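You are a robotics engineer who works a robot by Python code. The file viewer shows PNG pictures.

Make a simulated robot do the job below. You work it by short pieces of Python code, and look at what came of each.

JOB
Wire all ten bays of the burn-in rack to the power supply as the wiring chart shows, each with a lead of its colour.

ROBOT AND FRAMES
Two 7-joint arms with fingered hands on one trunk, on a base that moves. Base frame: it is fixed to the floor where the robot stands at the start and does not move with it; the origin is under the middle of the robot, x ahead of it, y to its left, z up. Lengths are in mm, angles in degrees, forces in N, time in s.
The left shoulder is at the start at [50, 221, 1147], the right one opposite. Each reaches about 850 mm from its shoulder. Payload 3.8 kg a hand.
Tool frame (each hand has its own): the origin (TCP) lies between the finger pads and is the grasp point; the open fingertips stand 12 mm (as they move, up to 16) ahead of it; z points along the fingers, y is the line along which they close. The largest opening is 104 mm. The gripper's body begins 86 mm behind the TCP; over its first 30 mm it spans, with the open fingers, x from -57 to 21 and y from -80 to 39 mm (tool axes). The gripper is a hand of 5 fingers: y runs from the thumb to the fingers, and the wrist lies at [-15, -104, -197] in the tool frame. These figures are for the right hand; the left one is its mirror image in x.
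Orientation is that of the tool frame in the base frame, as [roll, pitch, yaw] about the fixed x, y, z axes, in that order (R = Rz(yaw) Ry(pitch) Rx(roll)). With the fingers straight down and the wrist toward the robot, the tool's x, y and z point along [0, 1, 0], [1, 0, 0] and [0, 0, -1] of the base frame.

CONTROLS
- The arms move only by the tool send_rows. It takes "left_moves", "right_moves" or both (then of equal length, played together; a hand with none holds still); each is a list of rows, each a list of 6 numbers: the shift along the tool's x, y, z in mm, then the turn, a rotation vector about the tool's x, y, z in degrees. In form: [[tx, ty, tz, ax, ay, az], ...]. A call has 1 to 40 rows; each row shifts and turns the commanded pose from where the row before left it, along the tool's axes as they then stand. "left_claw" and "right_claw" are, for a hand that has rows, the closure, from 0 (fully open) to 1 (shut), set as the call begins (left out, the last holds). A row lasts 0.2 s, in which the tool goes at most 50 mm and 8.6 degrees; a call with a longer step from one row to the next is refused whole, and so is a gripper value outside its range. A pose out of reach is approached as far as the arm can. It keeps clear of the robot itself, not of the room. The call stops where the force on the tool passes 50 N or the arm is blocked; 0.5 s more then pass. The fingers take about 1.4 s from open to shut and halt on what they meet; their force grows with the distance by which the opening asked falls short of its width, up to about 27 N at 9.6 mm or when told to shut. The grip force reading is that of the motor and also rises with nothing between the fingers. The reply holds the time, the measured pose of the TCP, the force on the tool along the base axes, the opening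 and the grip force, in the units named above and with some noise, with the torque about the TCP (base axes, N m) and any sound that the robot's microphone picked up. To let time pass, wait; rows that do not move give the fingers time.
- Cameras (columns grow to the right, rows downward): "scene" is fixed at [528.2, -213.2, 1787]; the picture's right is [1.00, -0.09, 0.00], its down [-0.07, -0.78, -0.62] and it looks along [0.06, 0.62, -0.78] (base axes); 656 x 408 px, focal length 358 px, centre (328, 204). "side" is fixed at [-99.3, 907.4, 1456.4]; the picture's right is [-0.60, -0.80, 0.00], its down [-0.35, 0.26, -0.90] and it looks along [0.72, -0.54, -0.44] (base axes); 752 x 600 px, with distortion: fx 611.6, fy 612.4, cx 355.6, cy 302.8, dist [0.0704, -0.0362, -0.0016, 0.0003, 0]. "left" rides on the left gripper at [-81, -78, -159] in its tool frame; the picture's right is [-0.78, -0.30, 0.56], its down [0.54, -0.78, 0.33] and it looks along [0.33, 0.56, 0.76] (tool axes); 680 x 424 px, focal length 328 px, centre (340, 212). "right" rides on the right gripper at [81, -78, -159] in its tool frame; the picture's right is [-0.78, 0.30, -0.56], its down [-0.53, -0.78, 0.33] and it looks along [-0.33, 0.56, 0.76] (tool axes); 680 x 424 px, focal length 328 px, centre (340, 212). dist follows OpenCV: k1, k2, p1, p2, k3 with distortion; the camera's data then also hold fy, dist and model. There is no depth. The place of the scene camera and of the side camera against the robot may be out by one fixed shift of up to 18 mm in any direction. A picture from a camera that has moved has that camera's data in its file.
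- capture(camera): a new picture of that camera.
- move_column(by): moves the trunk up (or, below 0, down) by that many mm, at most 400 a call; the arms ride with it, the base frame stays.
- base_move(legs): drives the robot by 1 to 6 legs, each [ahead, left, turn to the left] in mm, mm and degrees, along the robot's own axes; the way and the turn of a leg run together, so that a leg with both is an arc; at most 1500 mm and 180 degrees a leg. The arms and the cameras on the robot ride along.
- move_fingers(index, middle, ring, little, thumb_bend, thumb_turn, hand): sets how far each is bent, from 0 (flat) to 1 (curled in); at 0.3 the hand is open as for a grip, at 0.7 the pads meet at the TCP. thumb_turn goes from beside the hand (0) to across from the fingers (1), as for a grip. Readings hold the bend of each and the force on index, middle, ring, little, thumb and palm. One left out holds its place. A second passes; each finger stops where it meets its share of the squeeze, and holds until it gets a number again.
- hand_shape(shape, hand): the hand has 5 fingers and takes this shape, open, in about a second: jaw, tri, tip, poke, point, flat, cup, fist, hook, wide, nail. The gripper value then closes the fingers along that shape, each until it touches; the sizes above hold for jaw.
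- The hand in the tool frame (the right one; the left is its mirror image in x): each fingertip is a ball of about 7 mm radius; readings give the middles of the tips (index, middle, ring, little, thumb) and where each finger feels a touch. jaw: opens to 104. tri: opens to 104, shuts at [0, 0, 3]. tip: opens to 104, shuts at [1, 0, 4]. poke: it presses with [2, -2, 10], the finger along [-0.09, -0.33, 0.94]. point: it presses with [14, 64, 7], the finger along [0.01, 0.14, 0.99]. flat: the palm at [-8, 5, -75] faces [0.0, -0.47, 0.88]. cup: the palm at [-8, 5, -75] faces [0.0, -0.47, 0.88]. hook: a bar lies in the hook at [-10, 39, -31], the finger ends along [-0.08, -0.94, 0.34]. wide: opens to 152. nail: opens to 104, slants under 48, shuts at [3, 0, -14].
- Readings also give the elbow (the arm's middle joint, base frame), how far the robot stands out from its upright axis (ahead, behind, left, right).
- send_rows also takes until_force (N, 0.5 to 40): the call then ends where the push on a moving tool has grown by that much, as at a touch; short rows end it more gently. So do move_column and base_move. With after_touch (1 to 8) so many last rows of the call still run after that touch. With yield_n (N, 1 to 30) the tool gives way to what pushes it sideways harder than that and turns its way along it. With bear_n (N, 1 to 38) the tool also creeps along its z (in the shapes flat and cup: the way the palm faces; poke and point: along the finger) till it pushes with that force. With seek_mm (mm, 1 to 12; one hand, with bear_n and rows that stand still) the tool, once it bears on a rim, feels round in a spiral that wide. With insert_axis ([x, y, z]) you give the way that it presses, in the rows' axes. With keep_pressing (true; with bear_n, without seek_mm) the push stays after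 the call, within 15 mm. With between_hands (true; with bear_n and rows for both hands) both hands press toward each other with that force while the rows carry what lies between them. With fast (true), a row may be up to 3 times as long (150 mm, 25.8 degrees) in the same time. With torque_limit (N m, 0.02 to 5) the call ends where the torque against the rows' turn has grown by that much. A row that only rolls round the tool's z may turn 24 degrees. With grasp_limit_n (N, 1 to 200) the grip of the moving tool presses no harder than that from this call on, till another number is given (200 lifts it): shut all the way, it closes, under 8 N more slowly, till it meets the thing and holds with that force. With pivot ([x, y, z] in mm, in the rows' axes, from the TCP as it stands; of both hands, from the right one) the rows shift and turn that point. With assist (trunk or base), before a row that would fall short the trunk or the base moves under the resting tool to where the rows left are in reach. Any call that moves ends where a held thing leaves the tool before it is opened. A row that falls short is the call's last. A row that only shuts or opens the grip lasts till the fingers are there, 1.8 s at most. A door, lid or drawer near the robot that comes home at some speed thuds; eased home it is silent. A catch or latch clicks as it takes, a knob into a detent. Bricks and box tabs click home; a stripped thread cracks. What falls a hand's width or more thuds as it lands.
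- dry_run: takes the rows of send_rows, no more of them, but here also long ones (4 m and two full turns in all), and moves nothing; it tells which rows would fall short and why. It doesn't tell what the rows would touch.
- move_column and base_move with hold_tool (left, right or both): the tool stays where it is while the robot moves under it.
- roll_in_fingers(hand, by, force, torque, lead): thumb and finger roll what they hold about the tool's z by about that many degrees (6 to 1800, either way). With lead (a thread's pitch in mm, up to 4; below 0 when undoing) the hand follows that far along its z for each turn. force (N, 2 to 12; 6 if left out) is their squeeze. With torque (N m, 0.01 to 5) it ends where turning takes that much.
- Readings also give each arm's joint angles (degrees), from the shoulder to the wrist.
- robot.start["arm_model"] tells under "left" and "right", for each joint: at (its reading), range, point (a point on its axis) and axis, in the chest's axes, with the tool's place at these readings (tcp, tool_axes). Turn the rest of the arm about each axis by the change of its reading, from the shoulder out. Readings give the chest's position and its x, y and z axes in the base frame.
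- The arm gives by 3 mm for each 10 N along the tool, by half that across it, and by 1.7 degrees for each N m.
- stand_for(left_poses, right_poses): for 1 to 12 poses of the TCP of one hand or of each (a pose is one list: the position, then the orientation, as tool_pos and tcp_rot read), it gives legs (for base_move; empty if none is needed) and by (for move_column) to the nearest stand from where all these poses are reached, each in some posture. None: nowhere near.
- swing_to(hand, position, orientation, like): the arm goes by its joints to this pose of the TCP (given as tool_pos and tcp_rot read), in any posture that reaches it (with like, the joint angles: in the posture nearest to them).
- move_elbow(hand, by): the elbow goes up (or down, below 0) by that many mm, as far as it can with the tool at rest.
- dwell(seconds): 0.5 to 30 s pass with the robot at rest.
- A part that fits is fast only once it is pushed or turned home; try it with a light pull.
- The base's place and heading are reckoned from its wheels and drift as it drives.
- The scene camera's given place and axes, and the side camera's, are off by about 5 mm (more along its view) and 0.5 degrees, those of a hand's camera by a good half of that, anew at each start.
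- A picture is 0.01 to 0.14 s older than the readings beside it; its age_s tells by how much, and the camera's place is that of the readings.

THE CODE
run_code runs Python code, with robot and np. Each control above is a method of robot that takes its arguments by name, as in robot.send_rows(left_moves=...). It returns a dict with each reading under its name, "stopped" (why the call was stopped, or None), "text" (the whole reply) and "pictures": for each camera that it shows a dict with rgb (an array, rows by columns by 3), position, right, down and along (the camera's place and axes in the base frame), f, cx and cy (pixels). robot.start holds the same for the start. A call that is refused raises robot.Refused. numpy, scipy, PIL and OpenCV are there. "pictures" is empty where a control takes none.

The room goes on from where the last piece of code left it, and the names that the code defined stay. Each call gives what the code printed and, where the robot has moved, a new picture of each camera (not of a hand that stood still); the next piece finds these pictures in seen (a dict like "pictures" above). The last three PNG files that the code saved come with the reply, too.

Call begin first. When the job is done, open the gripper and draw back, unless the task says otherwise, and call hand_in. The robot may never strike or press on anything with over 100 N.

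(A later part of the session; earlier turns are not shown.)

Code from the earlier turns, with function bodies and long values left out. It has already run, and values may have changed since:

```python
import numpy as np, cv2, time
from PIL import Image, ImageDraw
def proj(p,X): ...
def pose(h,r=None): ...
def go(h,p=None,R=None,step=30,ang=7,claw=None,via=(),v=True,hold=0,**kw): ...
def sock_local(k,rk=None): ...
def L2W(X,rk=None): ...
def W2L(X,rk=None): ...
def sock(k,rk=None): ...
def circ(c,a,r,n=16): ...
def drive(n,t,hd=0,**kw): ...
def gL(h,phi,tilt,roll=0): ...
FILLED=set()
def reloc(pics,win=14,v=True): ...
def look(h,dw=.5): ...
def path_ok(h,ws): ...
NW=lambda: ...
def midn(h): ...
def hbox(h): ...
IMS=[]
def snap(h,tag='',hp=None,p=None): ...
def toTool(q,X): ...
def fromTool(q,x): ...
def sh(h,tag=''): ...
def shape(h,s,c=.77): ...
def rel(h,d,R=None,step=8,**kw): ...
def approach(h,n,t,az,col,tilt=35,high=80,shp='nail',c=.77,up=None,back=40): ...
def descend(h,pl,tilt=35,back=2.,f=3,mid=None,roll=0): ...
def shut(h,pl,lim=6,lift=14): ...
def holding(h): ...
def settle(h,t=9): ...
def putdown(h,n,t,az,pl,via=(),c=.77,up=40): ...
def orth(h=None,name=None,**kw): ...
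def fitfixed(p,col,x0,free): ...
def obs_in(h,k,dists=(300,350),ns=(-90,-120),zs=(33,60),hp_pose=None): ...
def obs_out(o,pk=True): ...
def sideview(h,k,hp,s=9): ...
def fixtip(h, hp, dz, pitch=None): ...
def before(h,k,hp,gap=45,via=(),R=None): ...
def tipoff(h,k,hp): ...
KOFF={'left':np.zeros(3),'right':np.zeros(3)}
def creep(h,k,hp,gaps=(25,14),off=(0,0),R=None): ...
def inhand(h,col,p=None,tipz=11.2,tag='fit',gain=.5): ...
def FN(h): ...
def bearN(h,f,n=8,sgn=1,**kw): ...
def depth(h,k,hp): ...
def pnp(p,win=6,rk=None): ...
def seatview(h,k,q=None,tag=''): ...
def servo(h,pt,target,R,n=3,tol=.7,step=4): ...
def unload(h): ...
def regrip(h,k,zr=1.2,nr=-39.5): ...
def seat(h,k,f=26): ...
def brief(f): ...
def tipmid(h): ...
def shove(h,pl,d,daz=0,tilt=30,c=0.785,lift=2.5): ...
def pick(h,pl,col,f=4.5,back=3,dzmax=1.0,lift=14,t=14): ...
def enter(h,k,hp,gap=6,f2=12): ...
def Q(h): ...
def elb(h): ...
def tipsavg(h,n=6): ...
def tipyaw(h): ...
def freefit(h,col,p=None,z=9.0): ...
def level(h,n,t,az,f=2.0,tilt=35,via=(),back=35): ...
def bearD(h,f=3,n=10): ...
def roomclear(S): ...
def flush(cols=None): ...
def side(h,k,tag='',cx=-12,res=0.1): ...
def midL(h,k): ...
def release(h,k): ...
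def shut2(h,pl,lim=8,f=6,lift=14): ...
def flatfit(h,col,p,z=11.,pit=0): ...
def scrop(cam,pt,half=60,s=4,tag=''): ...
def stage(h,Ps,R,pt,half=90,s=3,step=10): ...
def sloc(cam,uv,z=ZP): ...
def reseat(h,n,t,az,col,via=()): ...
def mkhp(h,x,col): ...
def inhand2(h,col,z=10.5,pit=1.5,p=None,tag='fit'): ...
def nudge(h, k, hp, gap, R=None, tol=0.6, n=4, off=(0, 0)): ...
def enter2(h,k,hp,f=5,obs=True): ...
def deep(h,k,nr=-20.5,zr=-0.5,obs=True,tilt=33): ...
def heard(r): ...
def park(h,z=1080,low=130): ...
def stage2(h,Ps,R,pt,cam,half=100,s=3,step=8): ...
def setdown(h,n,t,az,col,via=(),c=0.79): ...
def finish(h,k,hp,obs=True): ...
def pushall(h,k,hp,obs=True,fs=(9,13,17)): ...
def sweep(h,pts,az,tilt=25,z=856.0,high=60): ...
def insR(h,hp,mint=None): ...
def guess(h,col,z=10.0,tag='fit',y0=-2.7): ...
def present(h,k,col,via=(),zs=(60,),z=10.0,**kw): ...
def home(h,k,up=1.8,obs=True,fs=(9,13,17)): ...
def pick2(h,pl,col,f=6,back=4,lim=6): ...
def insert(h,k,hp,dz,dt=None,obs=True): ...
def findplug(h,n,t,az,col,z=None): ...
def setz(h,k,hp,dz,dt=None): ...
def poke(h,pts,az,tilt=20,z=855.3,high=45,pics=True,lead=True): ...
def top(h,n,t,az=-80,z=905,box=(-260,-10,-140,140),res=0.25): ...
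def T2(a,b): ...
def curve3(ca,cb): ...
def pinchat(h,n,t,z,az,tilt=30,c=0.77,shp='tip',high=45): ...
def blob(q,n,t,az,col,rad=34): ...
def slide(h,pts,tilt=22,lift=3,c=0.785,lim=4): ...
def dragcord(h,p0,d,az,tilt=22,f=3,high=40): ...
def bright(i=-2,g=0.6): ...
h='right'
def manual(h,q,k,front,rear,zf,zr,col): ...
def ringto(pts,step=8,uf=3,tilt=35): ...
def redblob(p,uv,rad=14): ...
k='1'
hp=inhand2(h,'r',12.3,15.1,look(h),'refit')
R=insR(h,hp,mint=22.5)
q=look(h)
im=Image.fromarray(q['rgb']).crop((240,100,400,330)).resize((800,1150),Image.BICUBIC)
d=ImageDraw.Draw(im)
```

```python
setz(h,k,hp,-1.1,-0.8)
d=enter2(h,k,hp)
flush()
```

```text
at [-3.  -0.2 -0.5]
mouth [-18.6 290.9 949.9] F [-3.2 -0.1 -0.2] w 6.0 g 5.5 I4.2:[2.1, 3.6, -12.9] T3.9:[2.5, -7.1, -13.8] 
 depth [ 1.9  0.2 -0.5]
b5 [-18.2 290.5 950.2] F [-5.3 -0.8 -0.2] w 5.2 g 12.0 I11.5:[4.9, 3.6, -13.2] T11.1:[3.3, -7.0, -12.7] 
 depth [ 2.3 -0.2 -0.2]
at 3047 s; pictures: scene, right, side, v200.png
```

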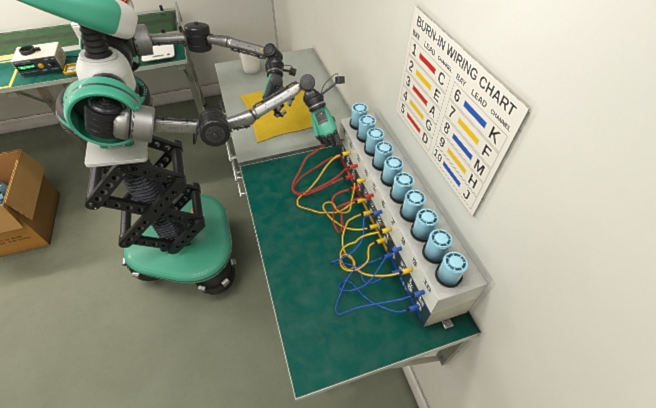

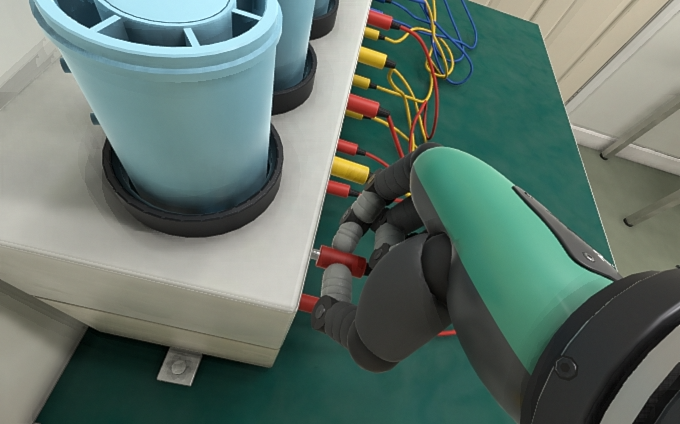

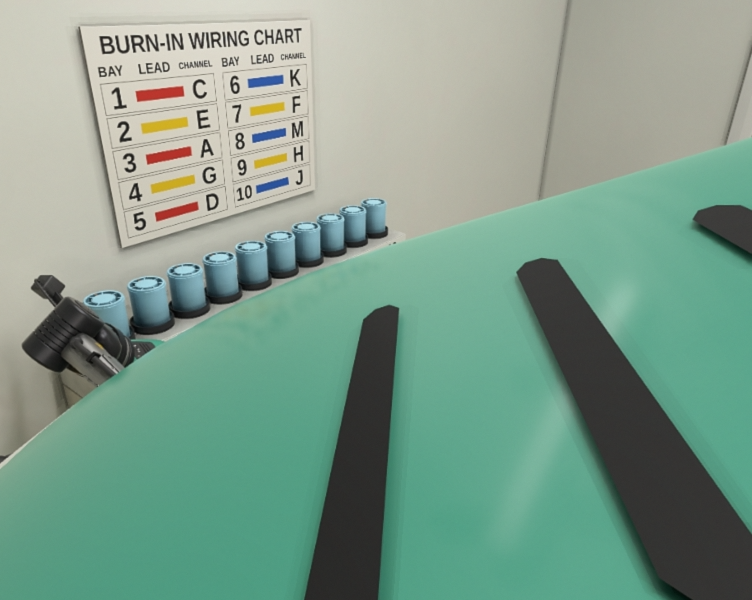

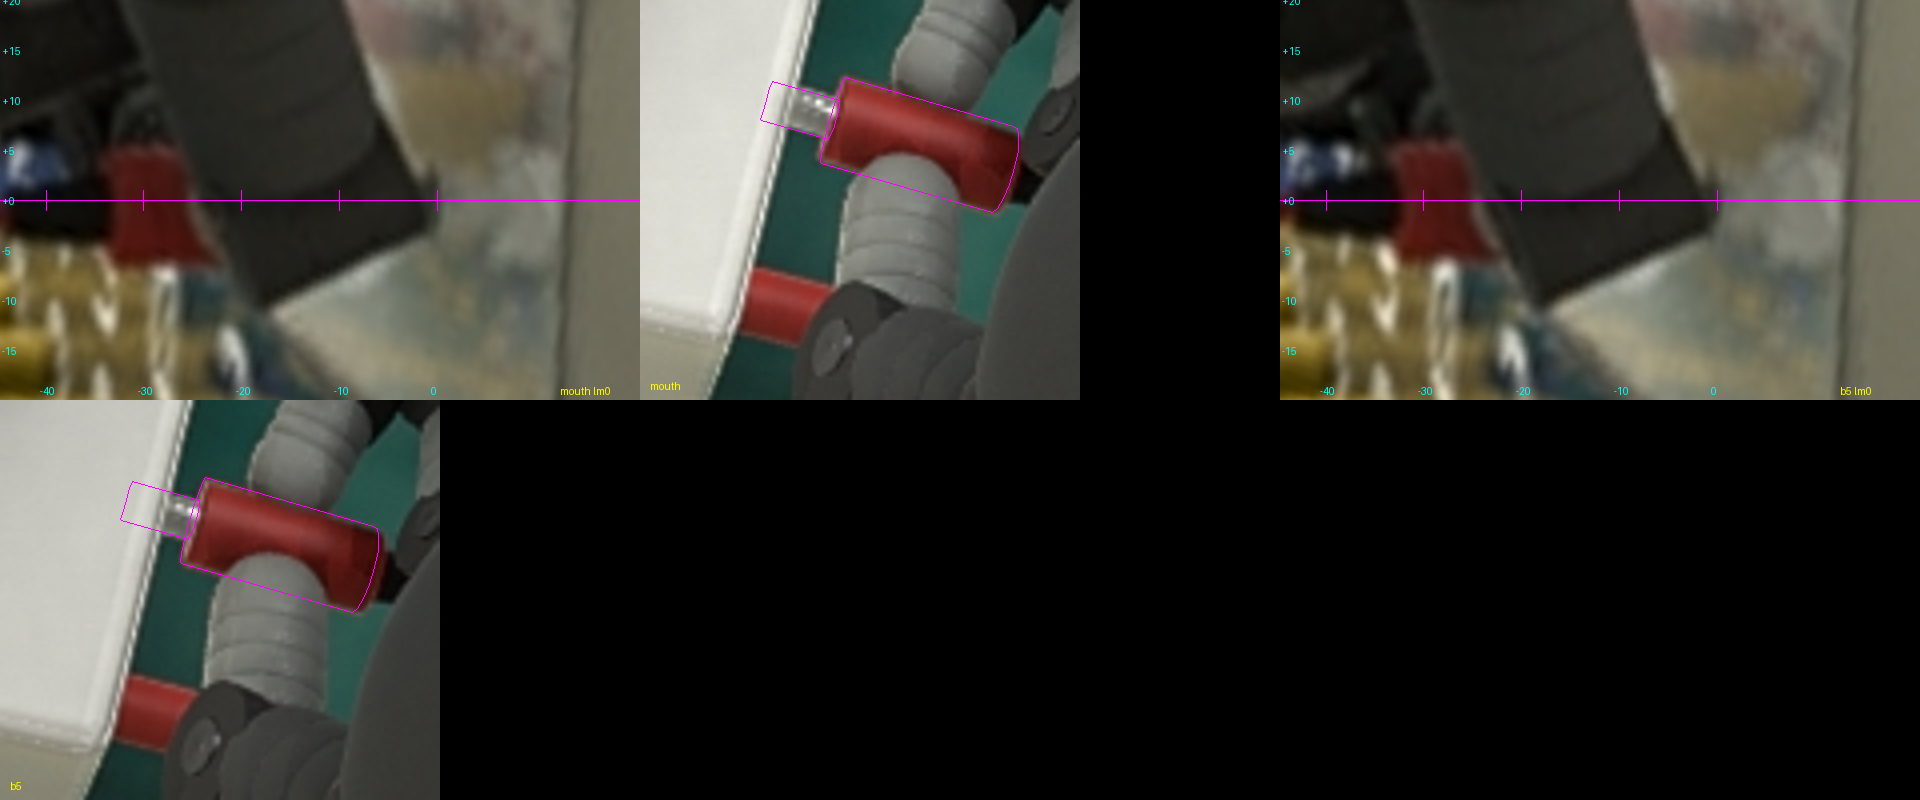

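```python
got=pushall(h,k,hp,True)
print(got)
if got:
    release(h,k); side(h,k,'free')
flush()
```

```text
b9 [-14.4 292.2 950.8] F [-7.5  0.2 -1.4] w 4.5 g 24.2 I21.5:[3.5, 4.2, -12.6] T22.1:[3.7, -7.5, -12.7] 
 depth [6.1 1.5 0.4]
b13 [-11.2 290.6 950.5] F [-8.4  0.6  0. ] w 4.6 g 24.0 I21.9:[1.8, 4.8, -13.4] T22.1:[2.9, -7.8, -13.0] 
 depth [ 9.3 -0.   0.1]
   >> ['heard: snap']
b17 [ -9.  289.5 950.6] F [-16.3   0.8  -1.4] w 4.0 g 24.1 I22.2:[3.1, 4.0, -13.1] T22.8:[3.4, -6.5, -11.2] 
 depth [11.5 -1.3  0.1]
True
at 3058 s; pictures: scene, right, side, v201.png
```

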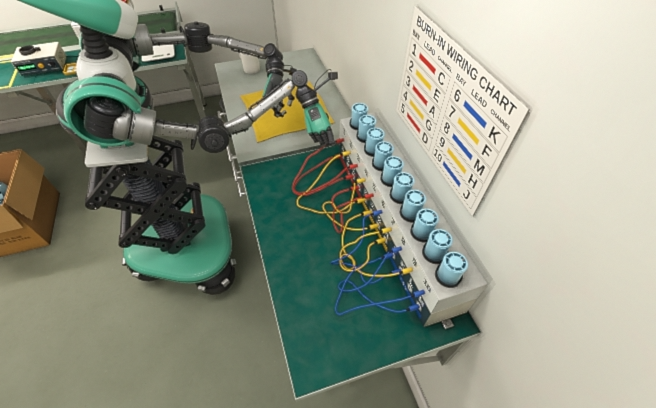

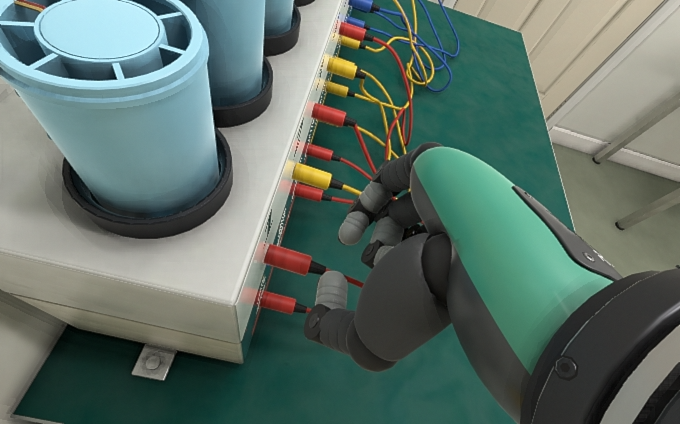

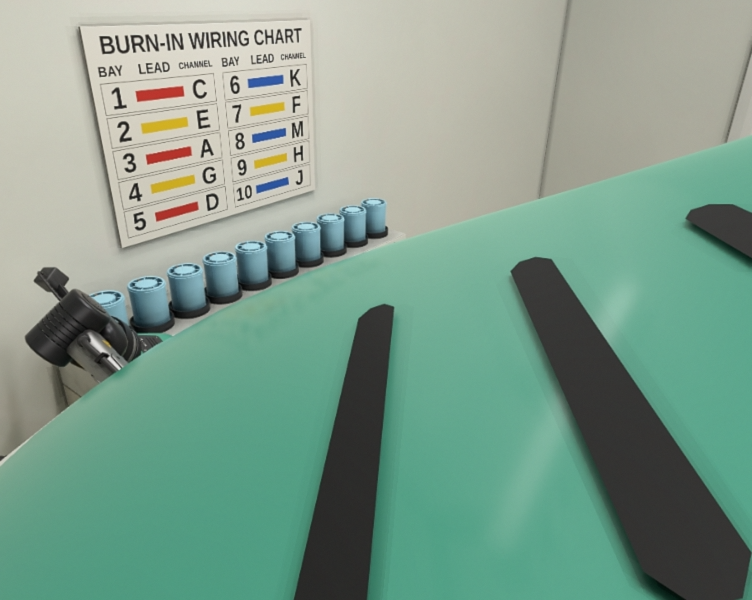

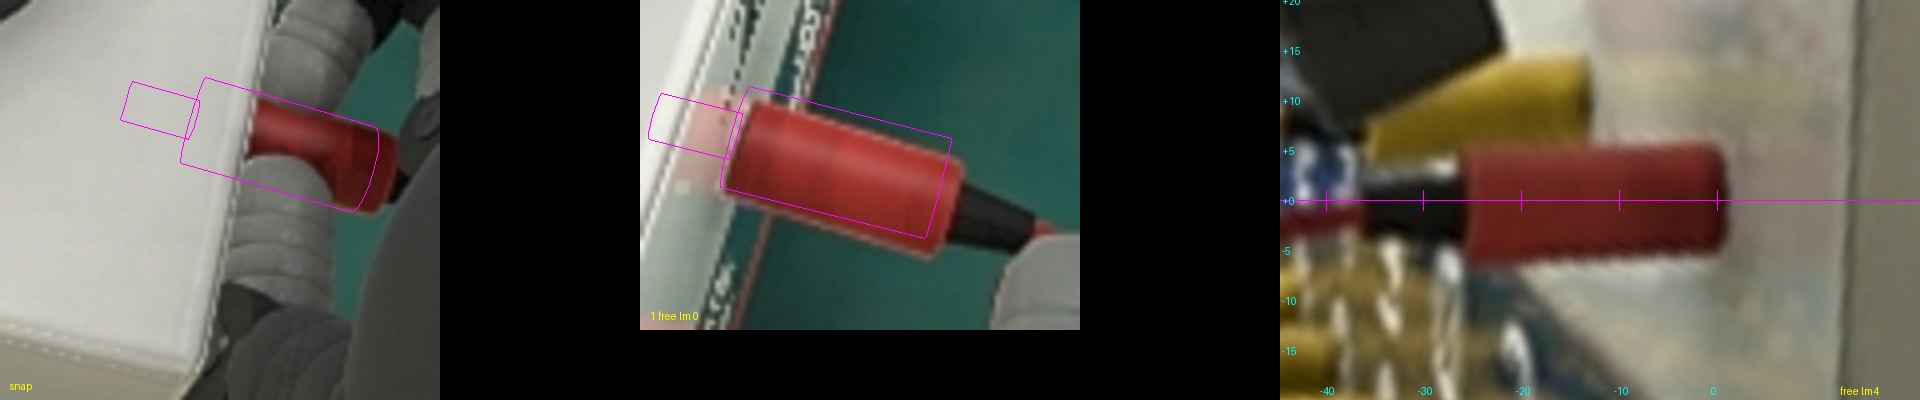

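```python
print(len(FILLED))
rel(h,[-60,0,35],step=12)
obs_out('left')
top(h,-300,130,80,985,box=(-300,10,-60,380),res=0.36)
q=look(h)
Image.fromarray(q['rgb']).resize((1700,1060),Image.BICUBIC).save('chk1.png')
flush()
```

```text
20
park left None [-2.7, 75.9, 36.2, 135.4, 81.1, -74.0, 65.0]
 q [  29.   45.   18.  135.   64. -104.   56.] [-584. 1051.  965.]
(h, n, t, az=-80, z=905, box=(-260, -10, -140, 140), res=0.25)
at 3074 s; pictures: scene, right, left, side, t202.png, chk1.png
```

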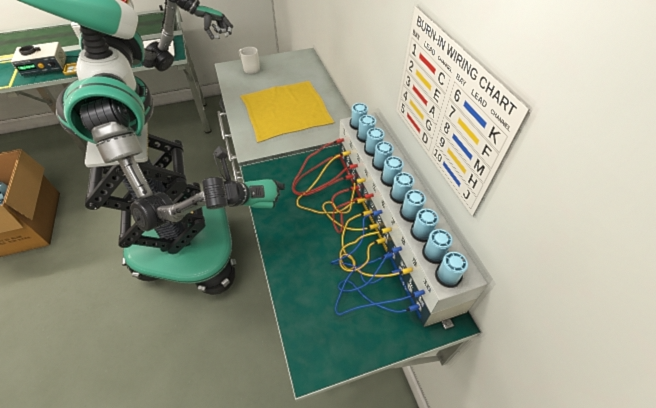

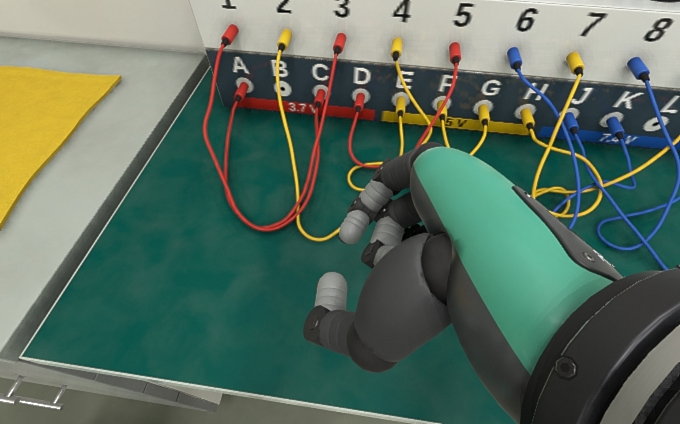

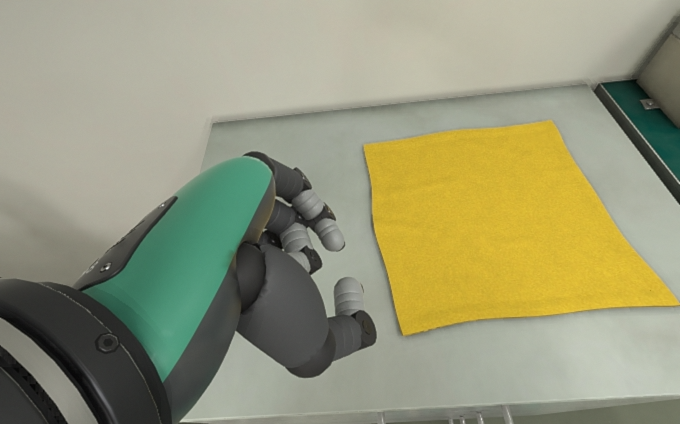

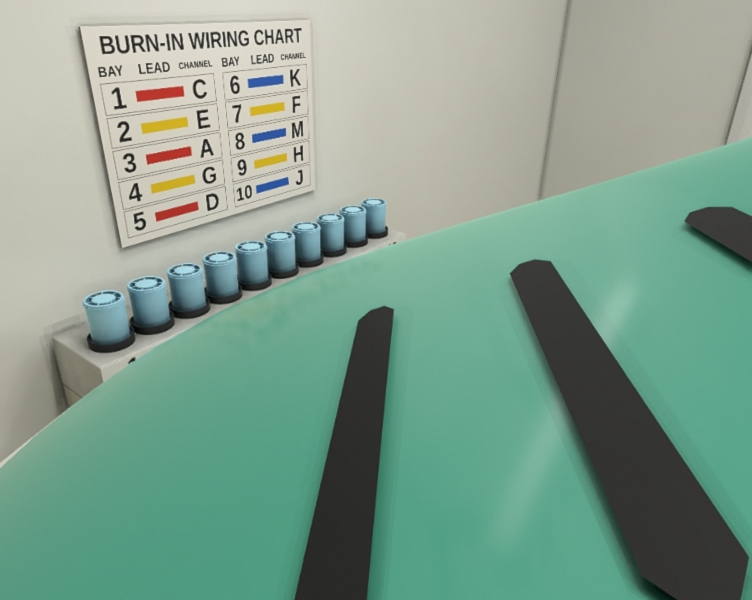

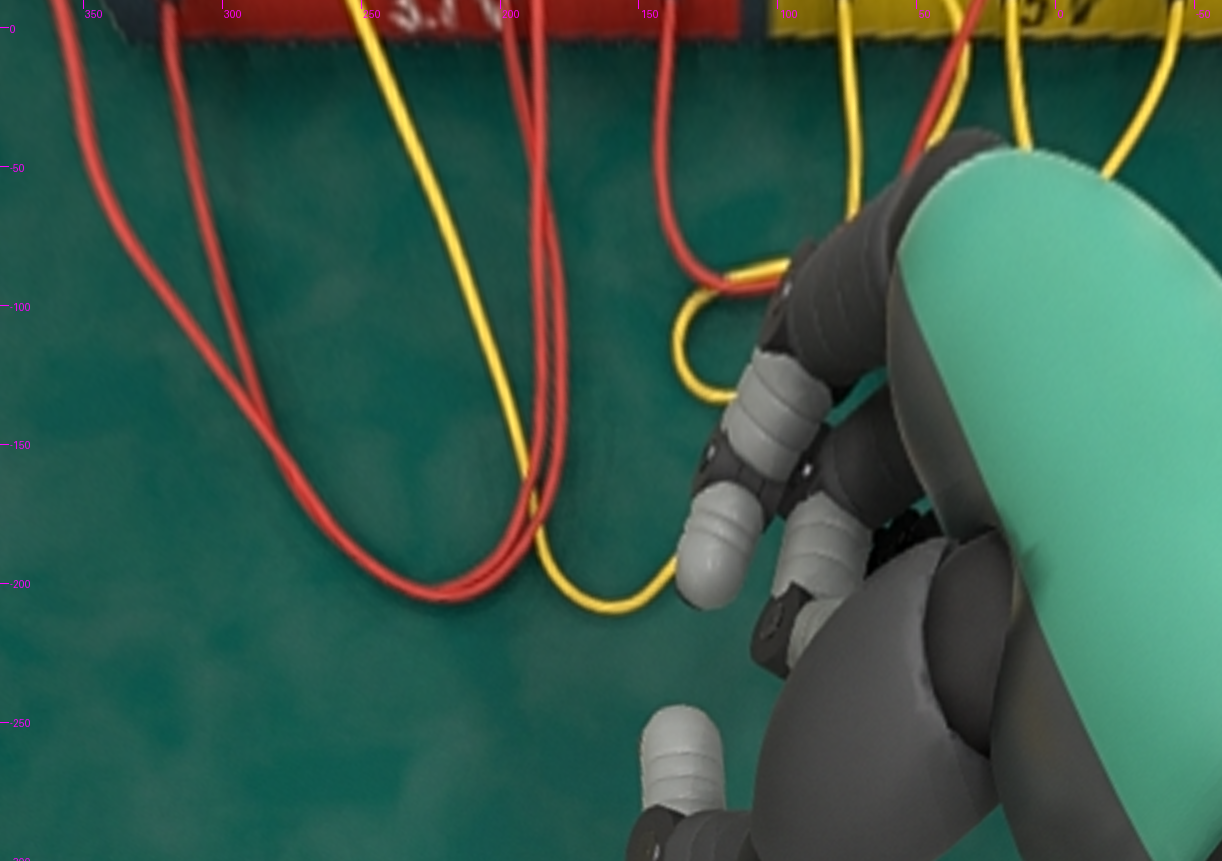

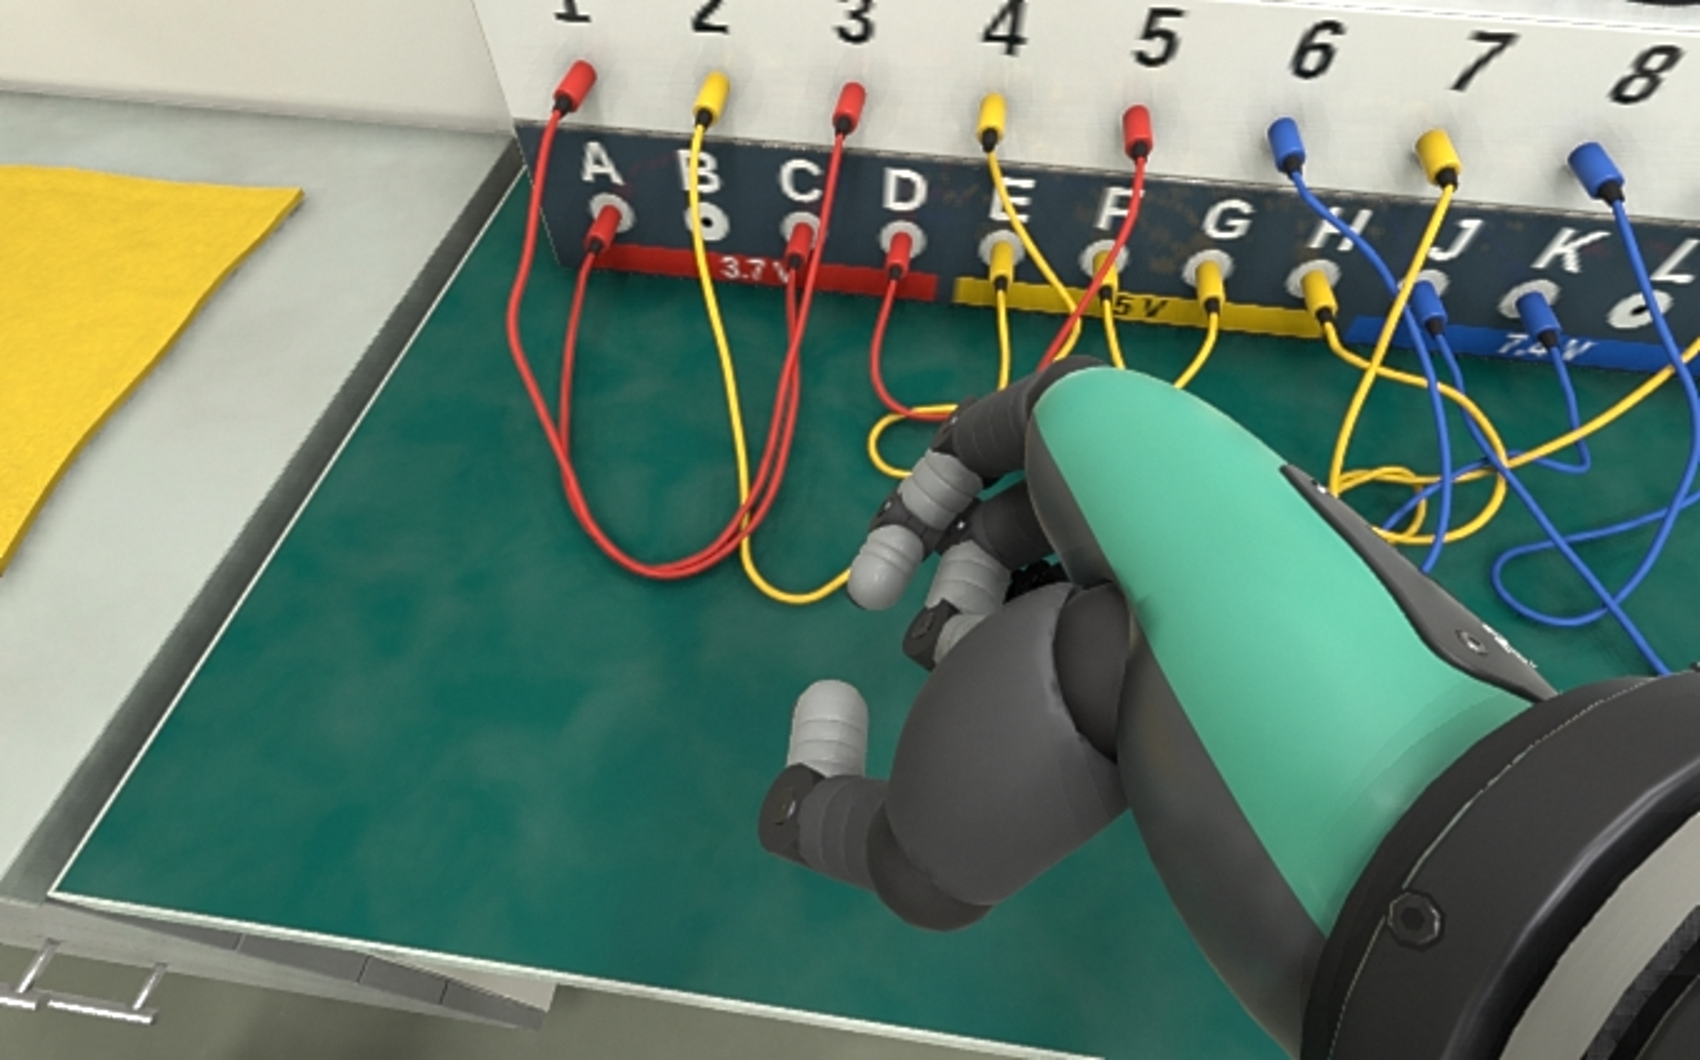

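```python
drive(-745,300)
print(W2L(pose(h)[0]).round(0))
reloc([look('right')],win=25)
q1=top(h,-290,-110,85,960,box=(-260,10,-200,200),res=0.33)
Image.fromarray(q1['rgb']).crop((60,0,680,280)).resize((1860,840),Image.BICUBIC).save('chk2.png')
```

```text
base [-745.32  298.34    0.12] None
[-311. -193.  983.]
reloc [13] moved [-0.18  5.9   0.51] res 0.04
at 3079 s; pictures: scene, right, left, side, t203.png, chk2.png
```

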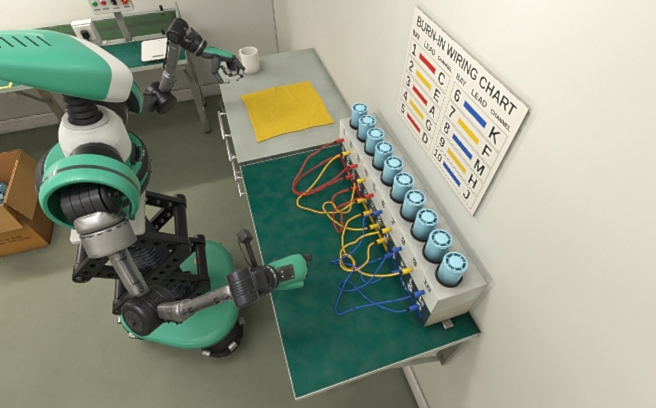

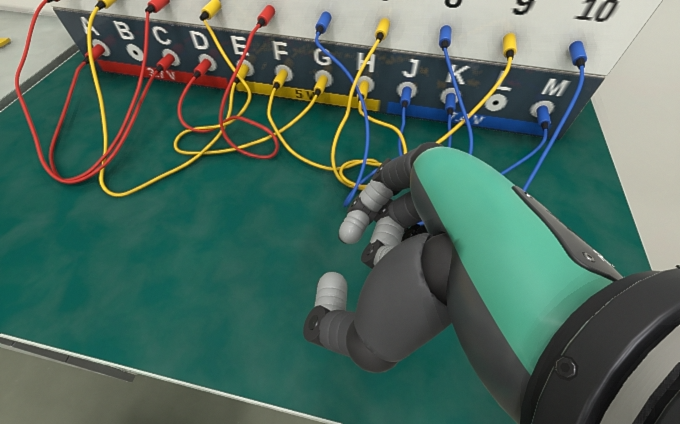

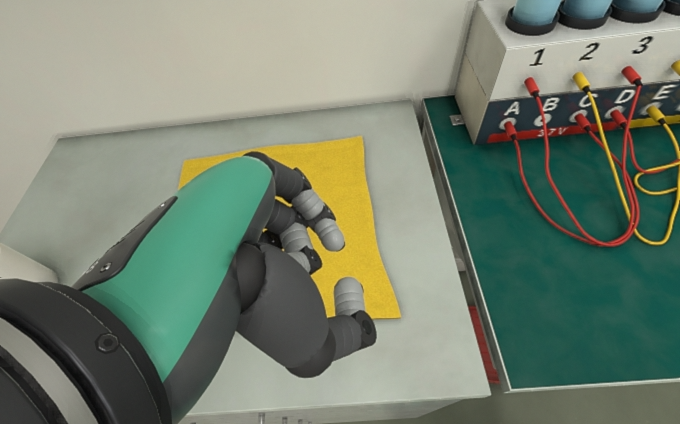

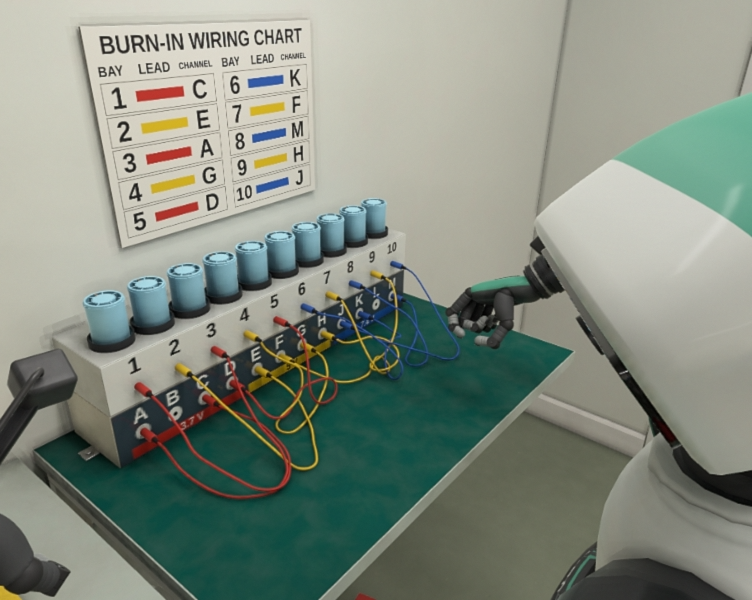

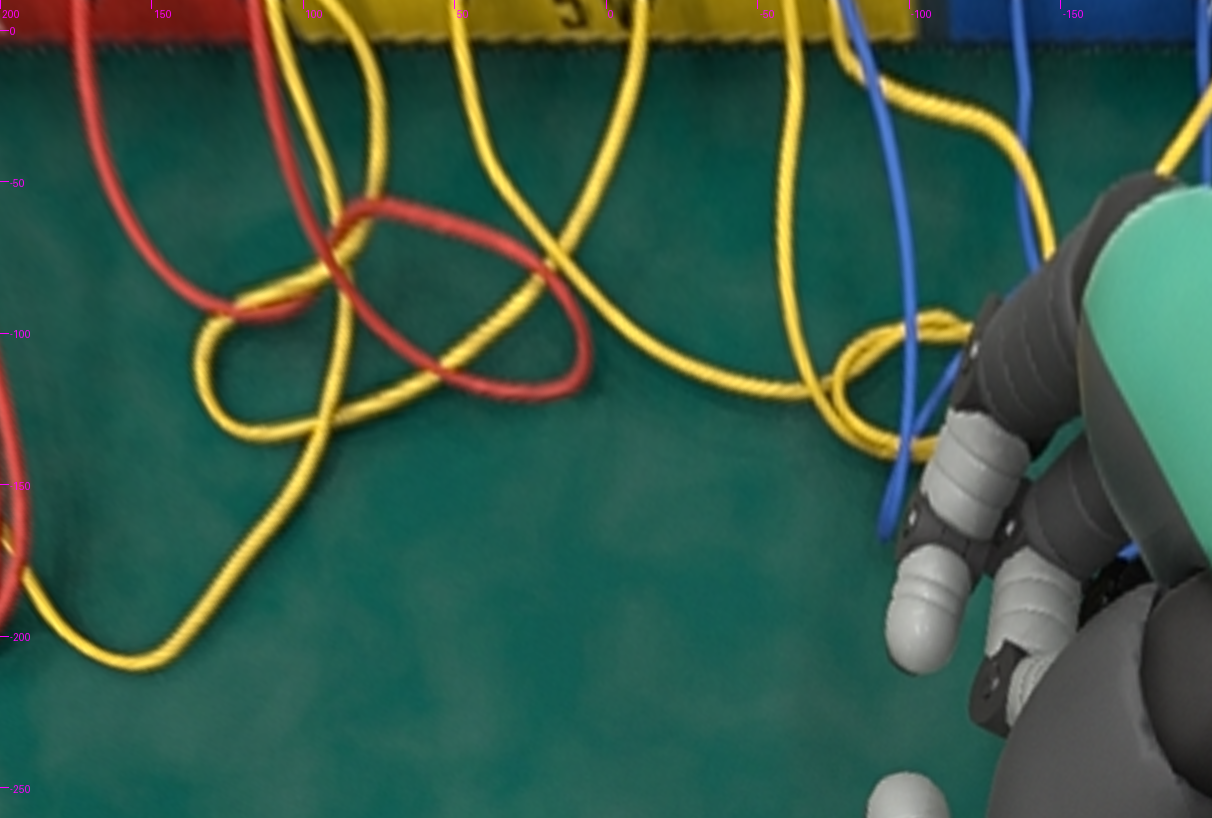

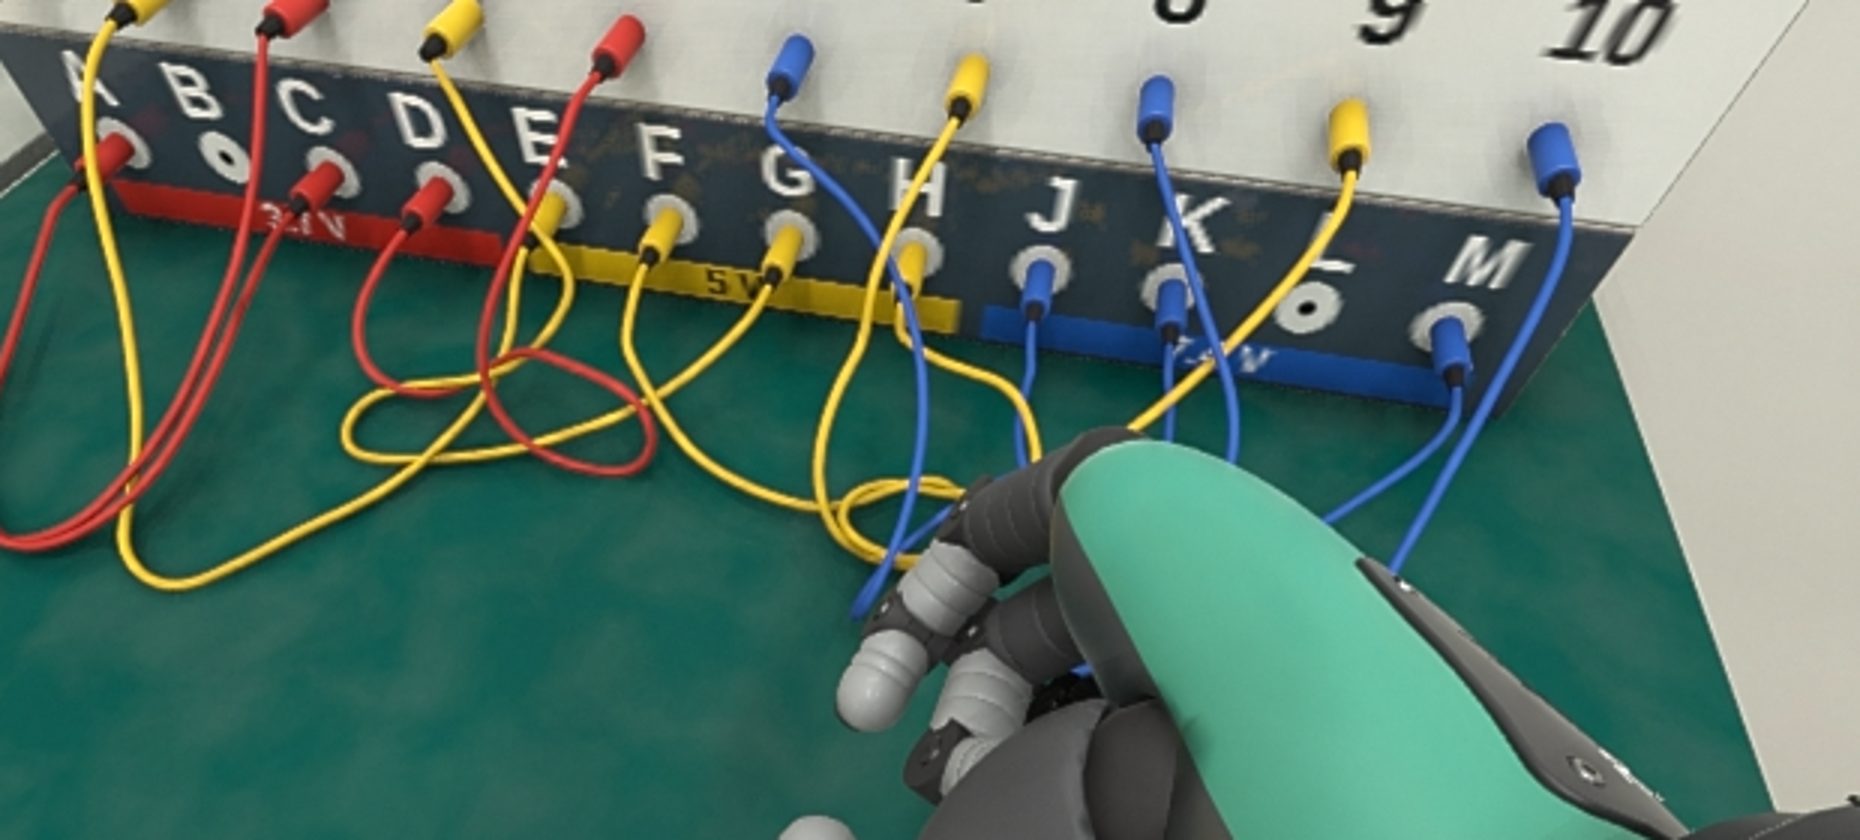

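```python
drive(-745,100)
reloc([look('right')],win=25)
q2=top(h,-215,-215,80,945,box=(-240,10,-260,60),res=0.25)
Image.fromarray(q2['rgb']).crop((80,0,480,280)).resize((1600,1120),Image.BICUBIC).save('chk3.png')
```

```text
base [-744.54   99.94   -0.19] None
reloc [9] moved [-1.24  0.1   0.1 ] res 0.02
at 3084 s; pictures: scene, right, left, side, t204.png, chk3.png
```

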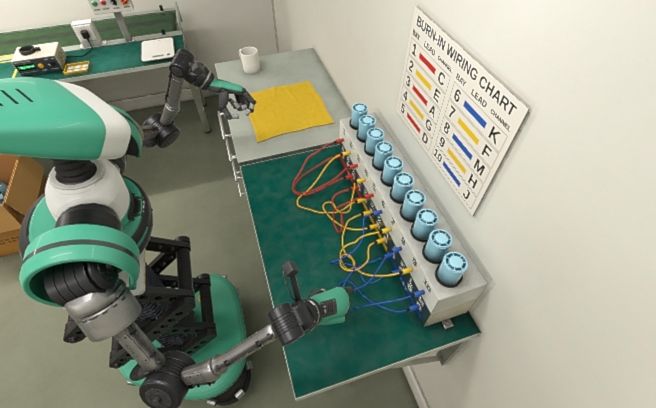

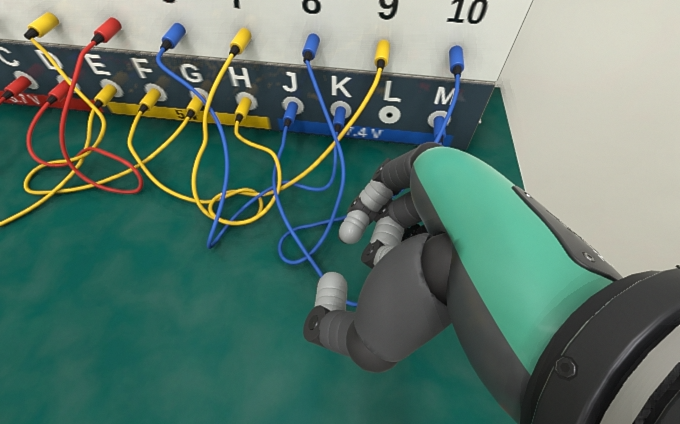

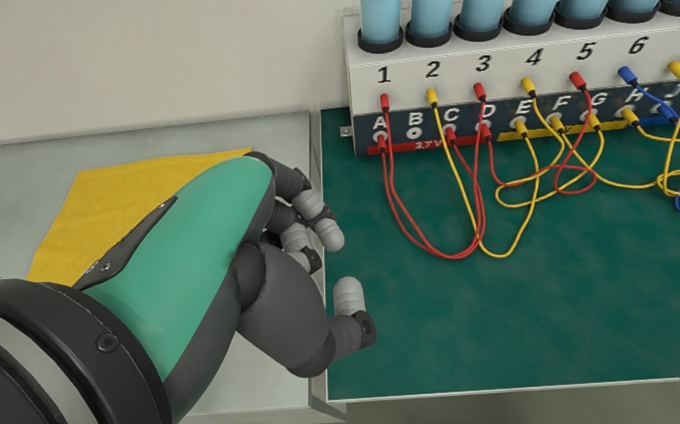

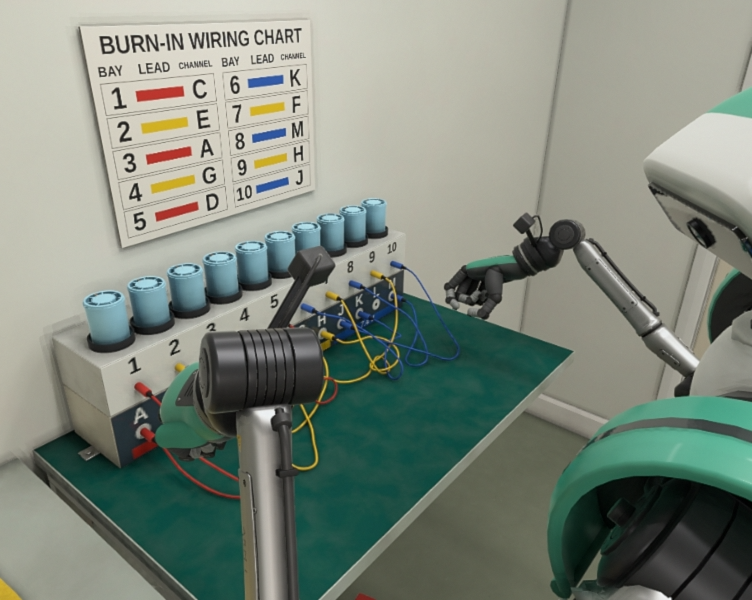

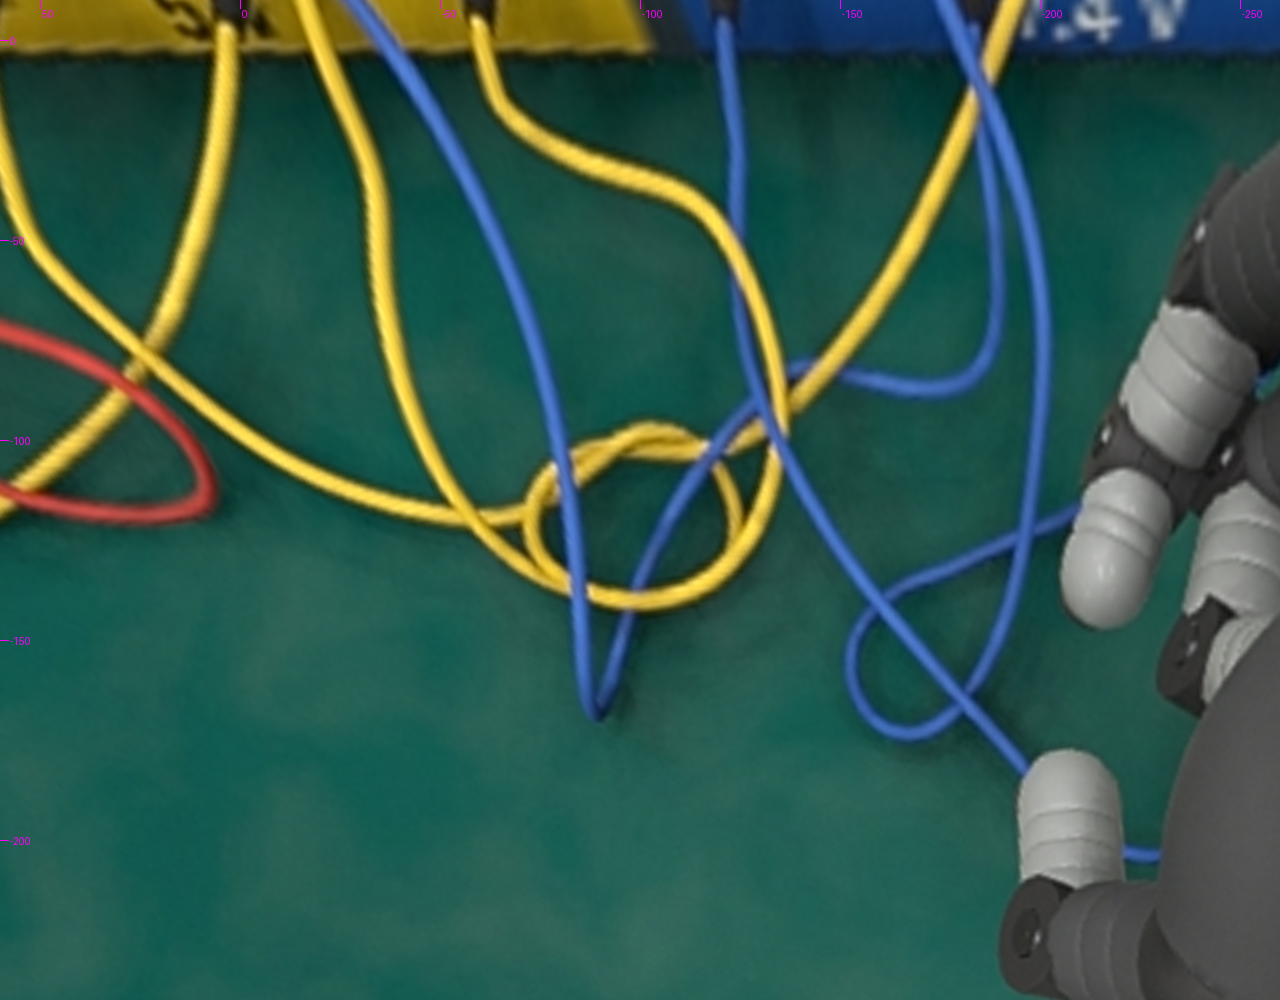

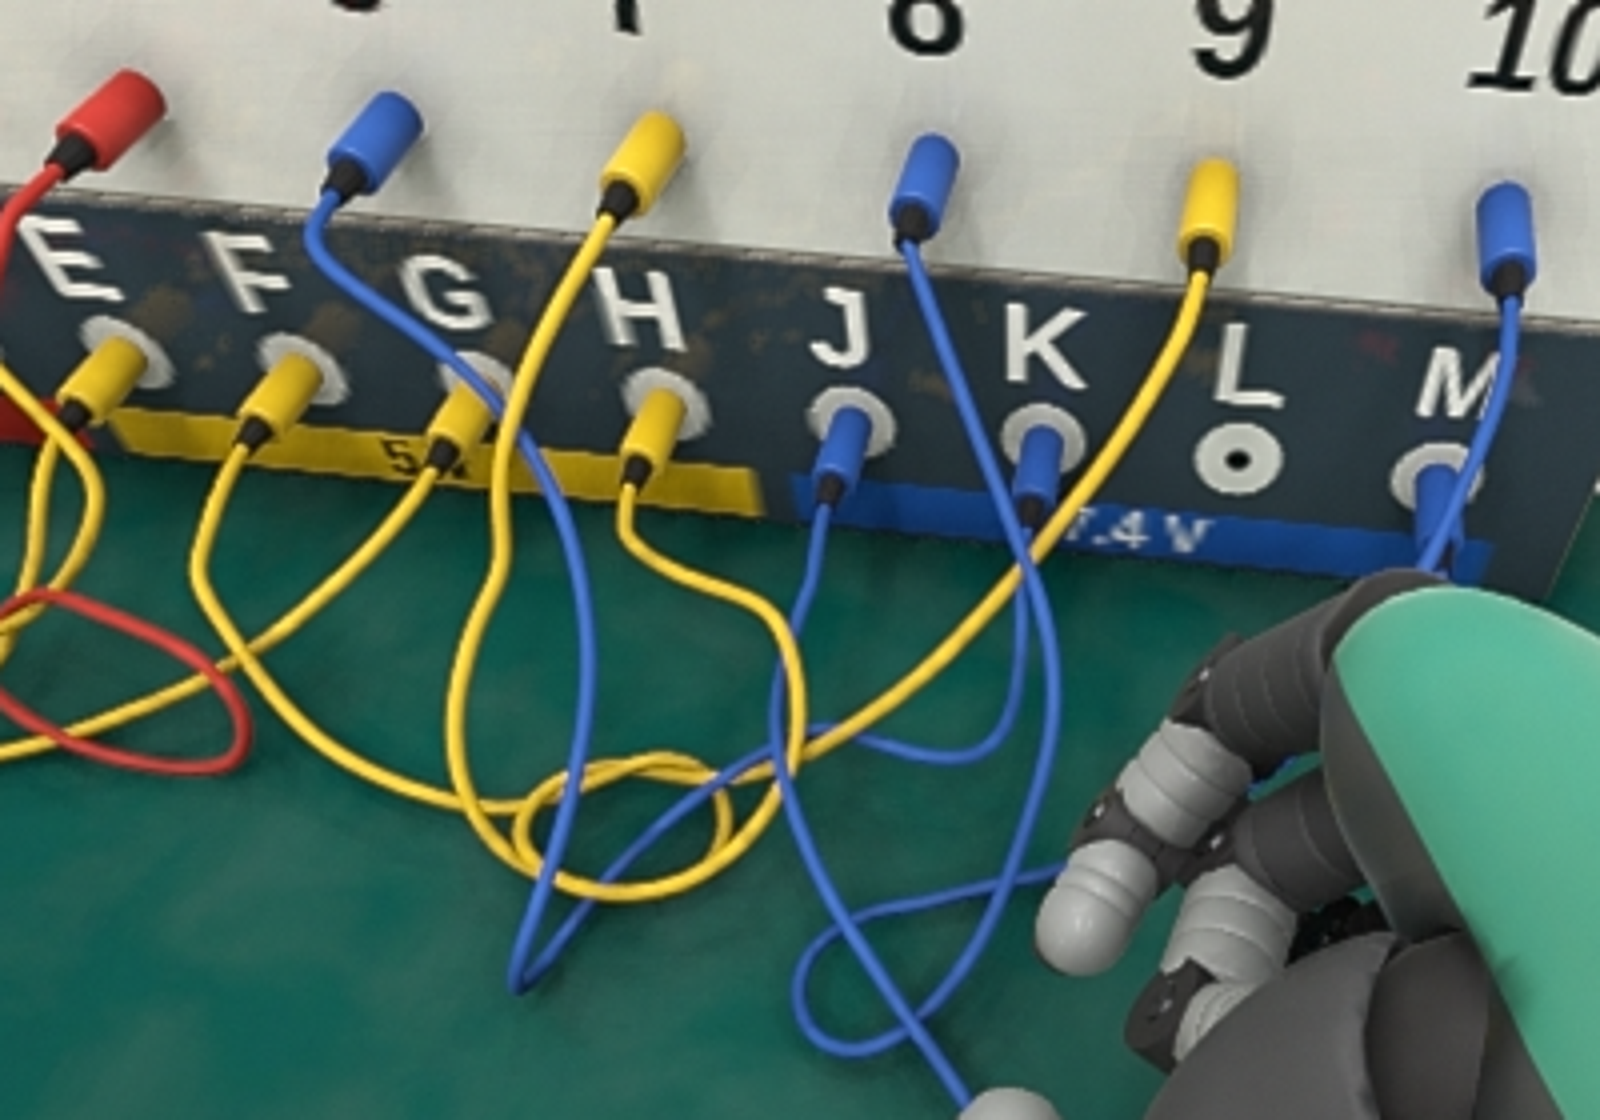

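```python
KN=L2W([-115,-100,862])
outs=[]
def knot(q,half=55,s=7):
    u,v=proj(q,KN); 
    return Image.fromarray(q['rgb']).crop((int(u-half*1.3),int(v-half),int(u+half*1.3),int(v+half))).resize((int(2.6*half*s),2*half*s),Image.LANCZOS)
import io,contextlib
for (n,t,az,z) in [(-240,-110,40,925),(-235,-190,75,915),(-225,-215,115,945)]:
    R=gL(h,az,35); P=L2W([n,t,z]); p0=pose(h)[0]
    ws=[(np.r_[(p0[:2]+P[:2])/2,max(p0[2],z)+15],R),(P,R)]
    if not path_ok(h,ws): print('skip'); continue
    go(h,*ws[-1],via=ws[:-1],step=20,v=False)
    q=pnp(look(h)); outs.append(q); print(q['n'],proj(q,KN).round(),np.linalg.norm(q['position']-KN).round())
for i,q in enumerate(outs): knot(q,60,7).save('kn%d.png'%i)
```

```text
5 [251. 196.] 310.0
9 [244. 168.] 321.0
10 [324. 166.] 355.0
at 3092 s; pictures: scene, right, side, kn0.png, kn1.png, kn2.png
```

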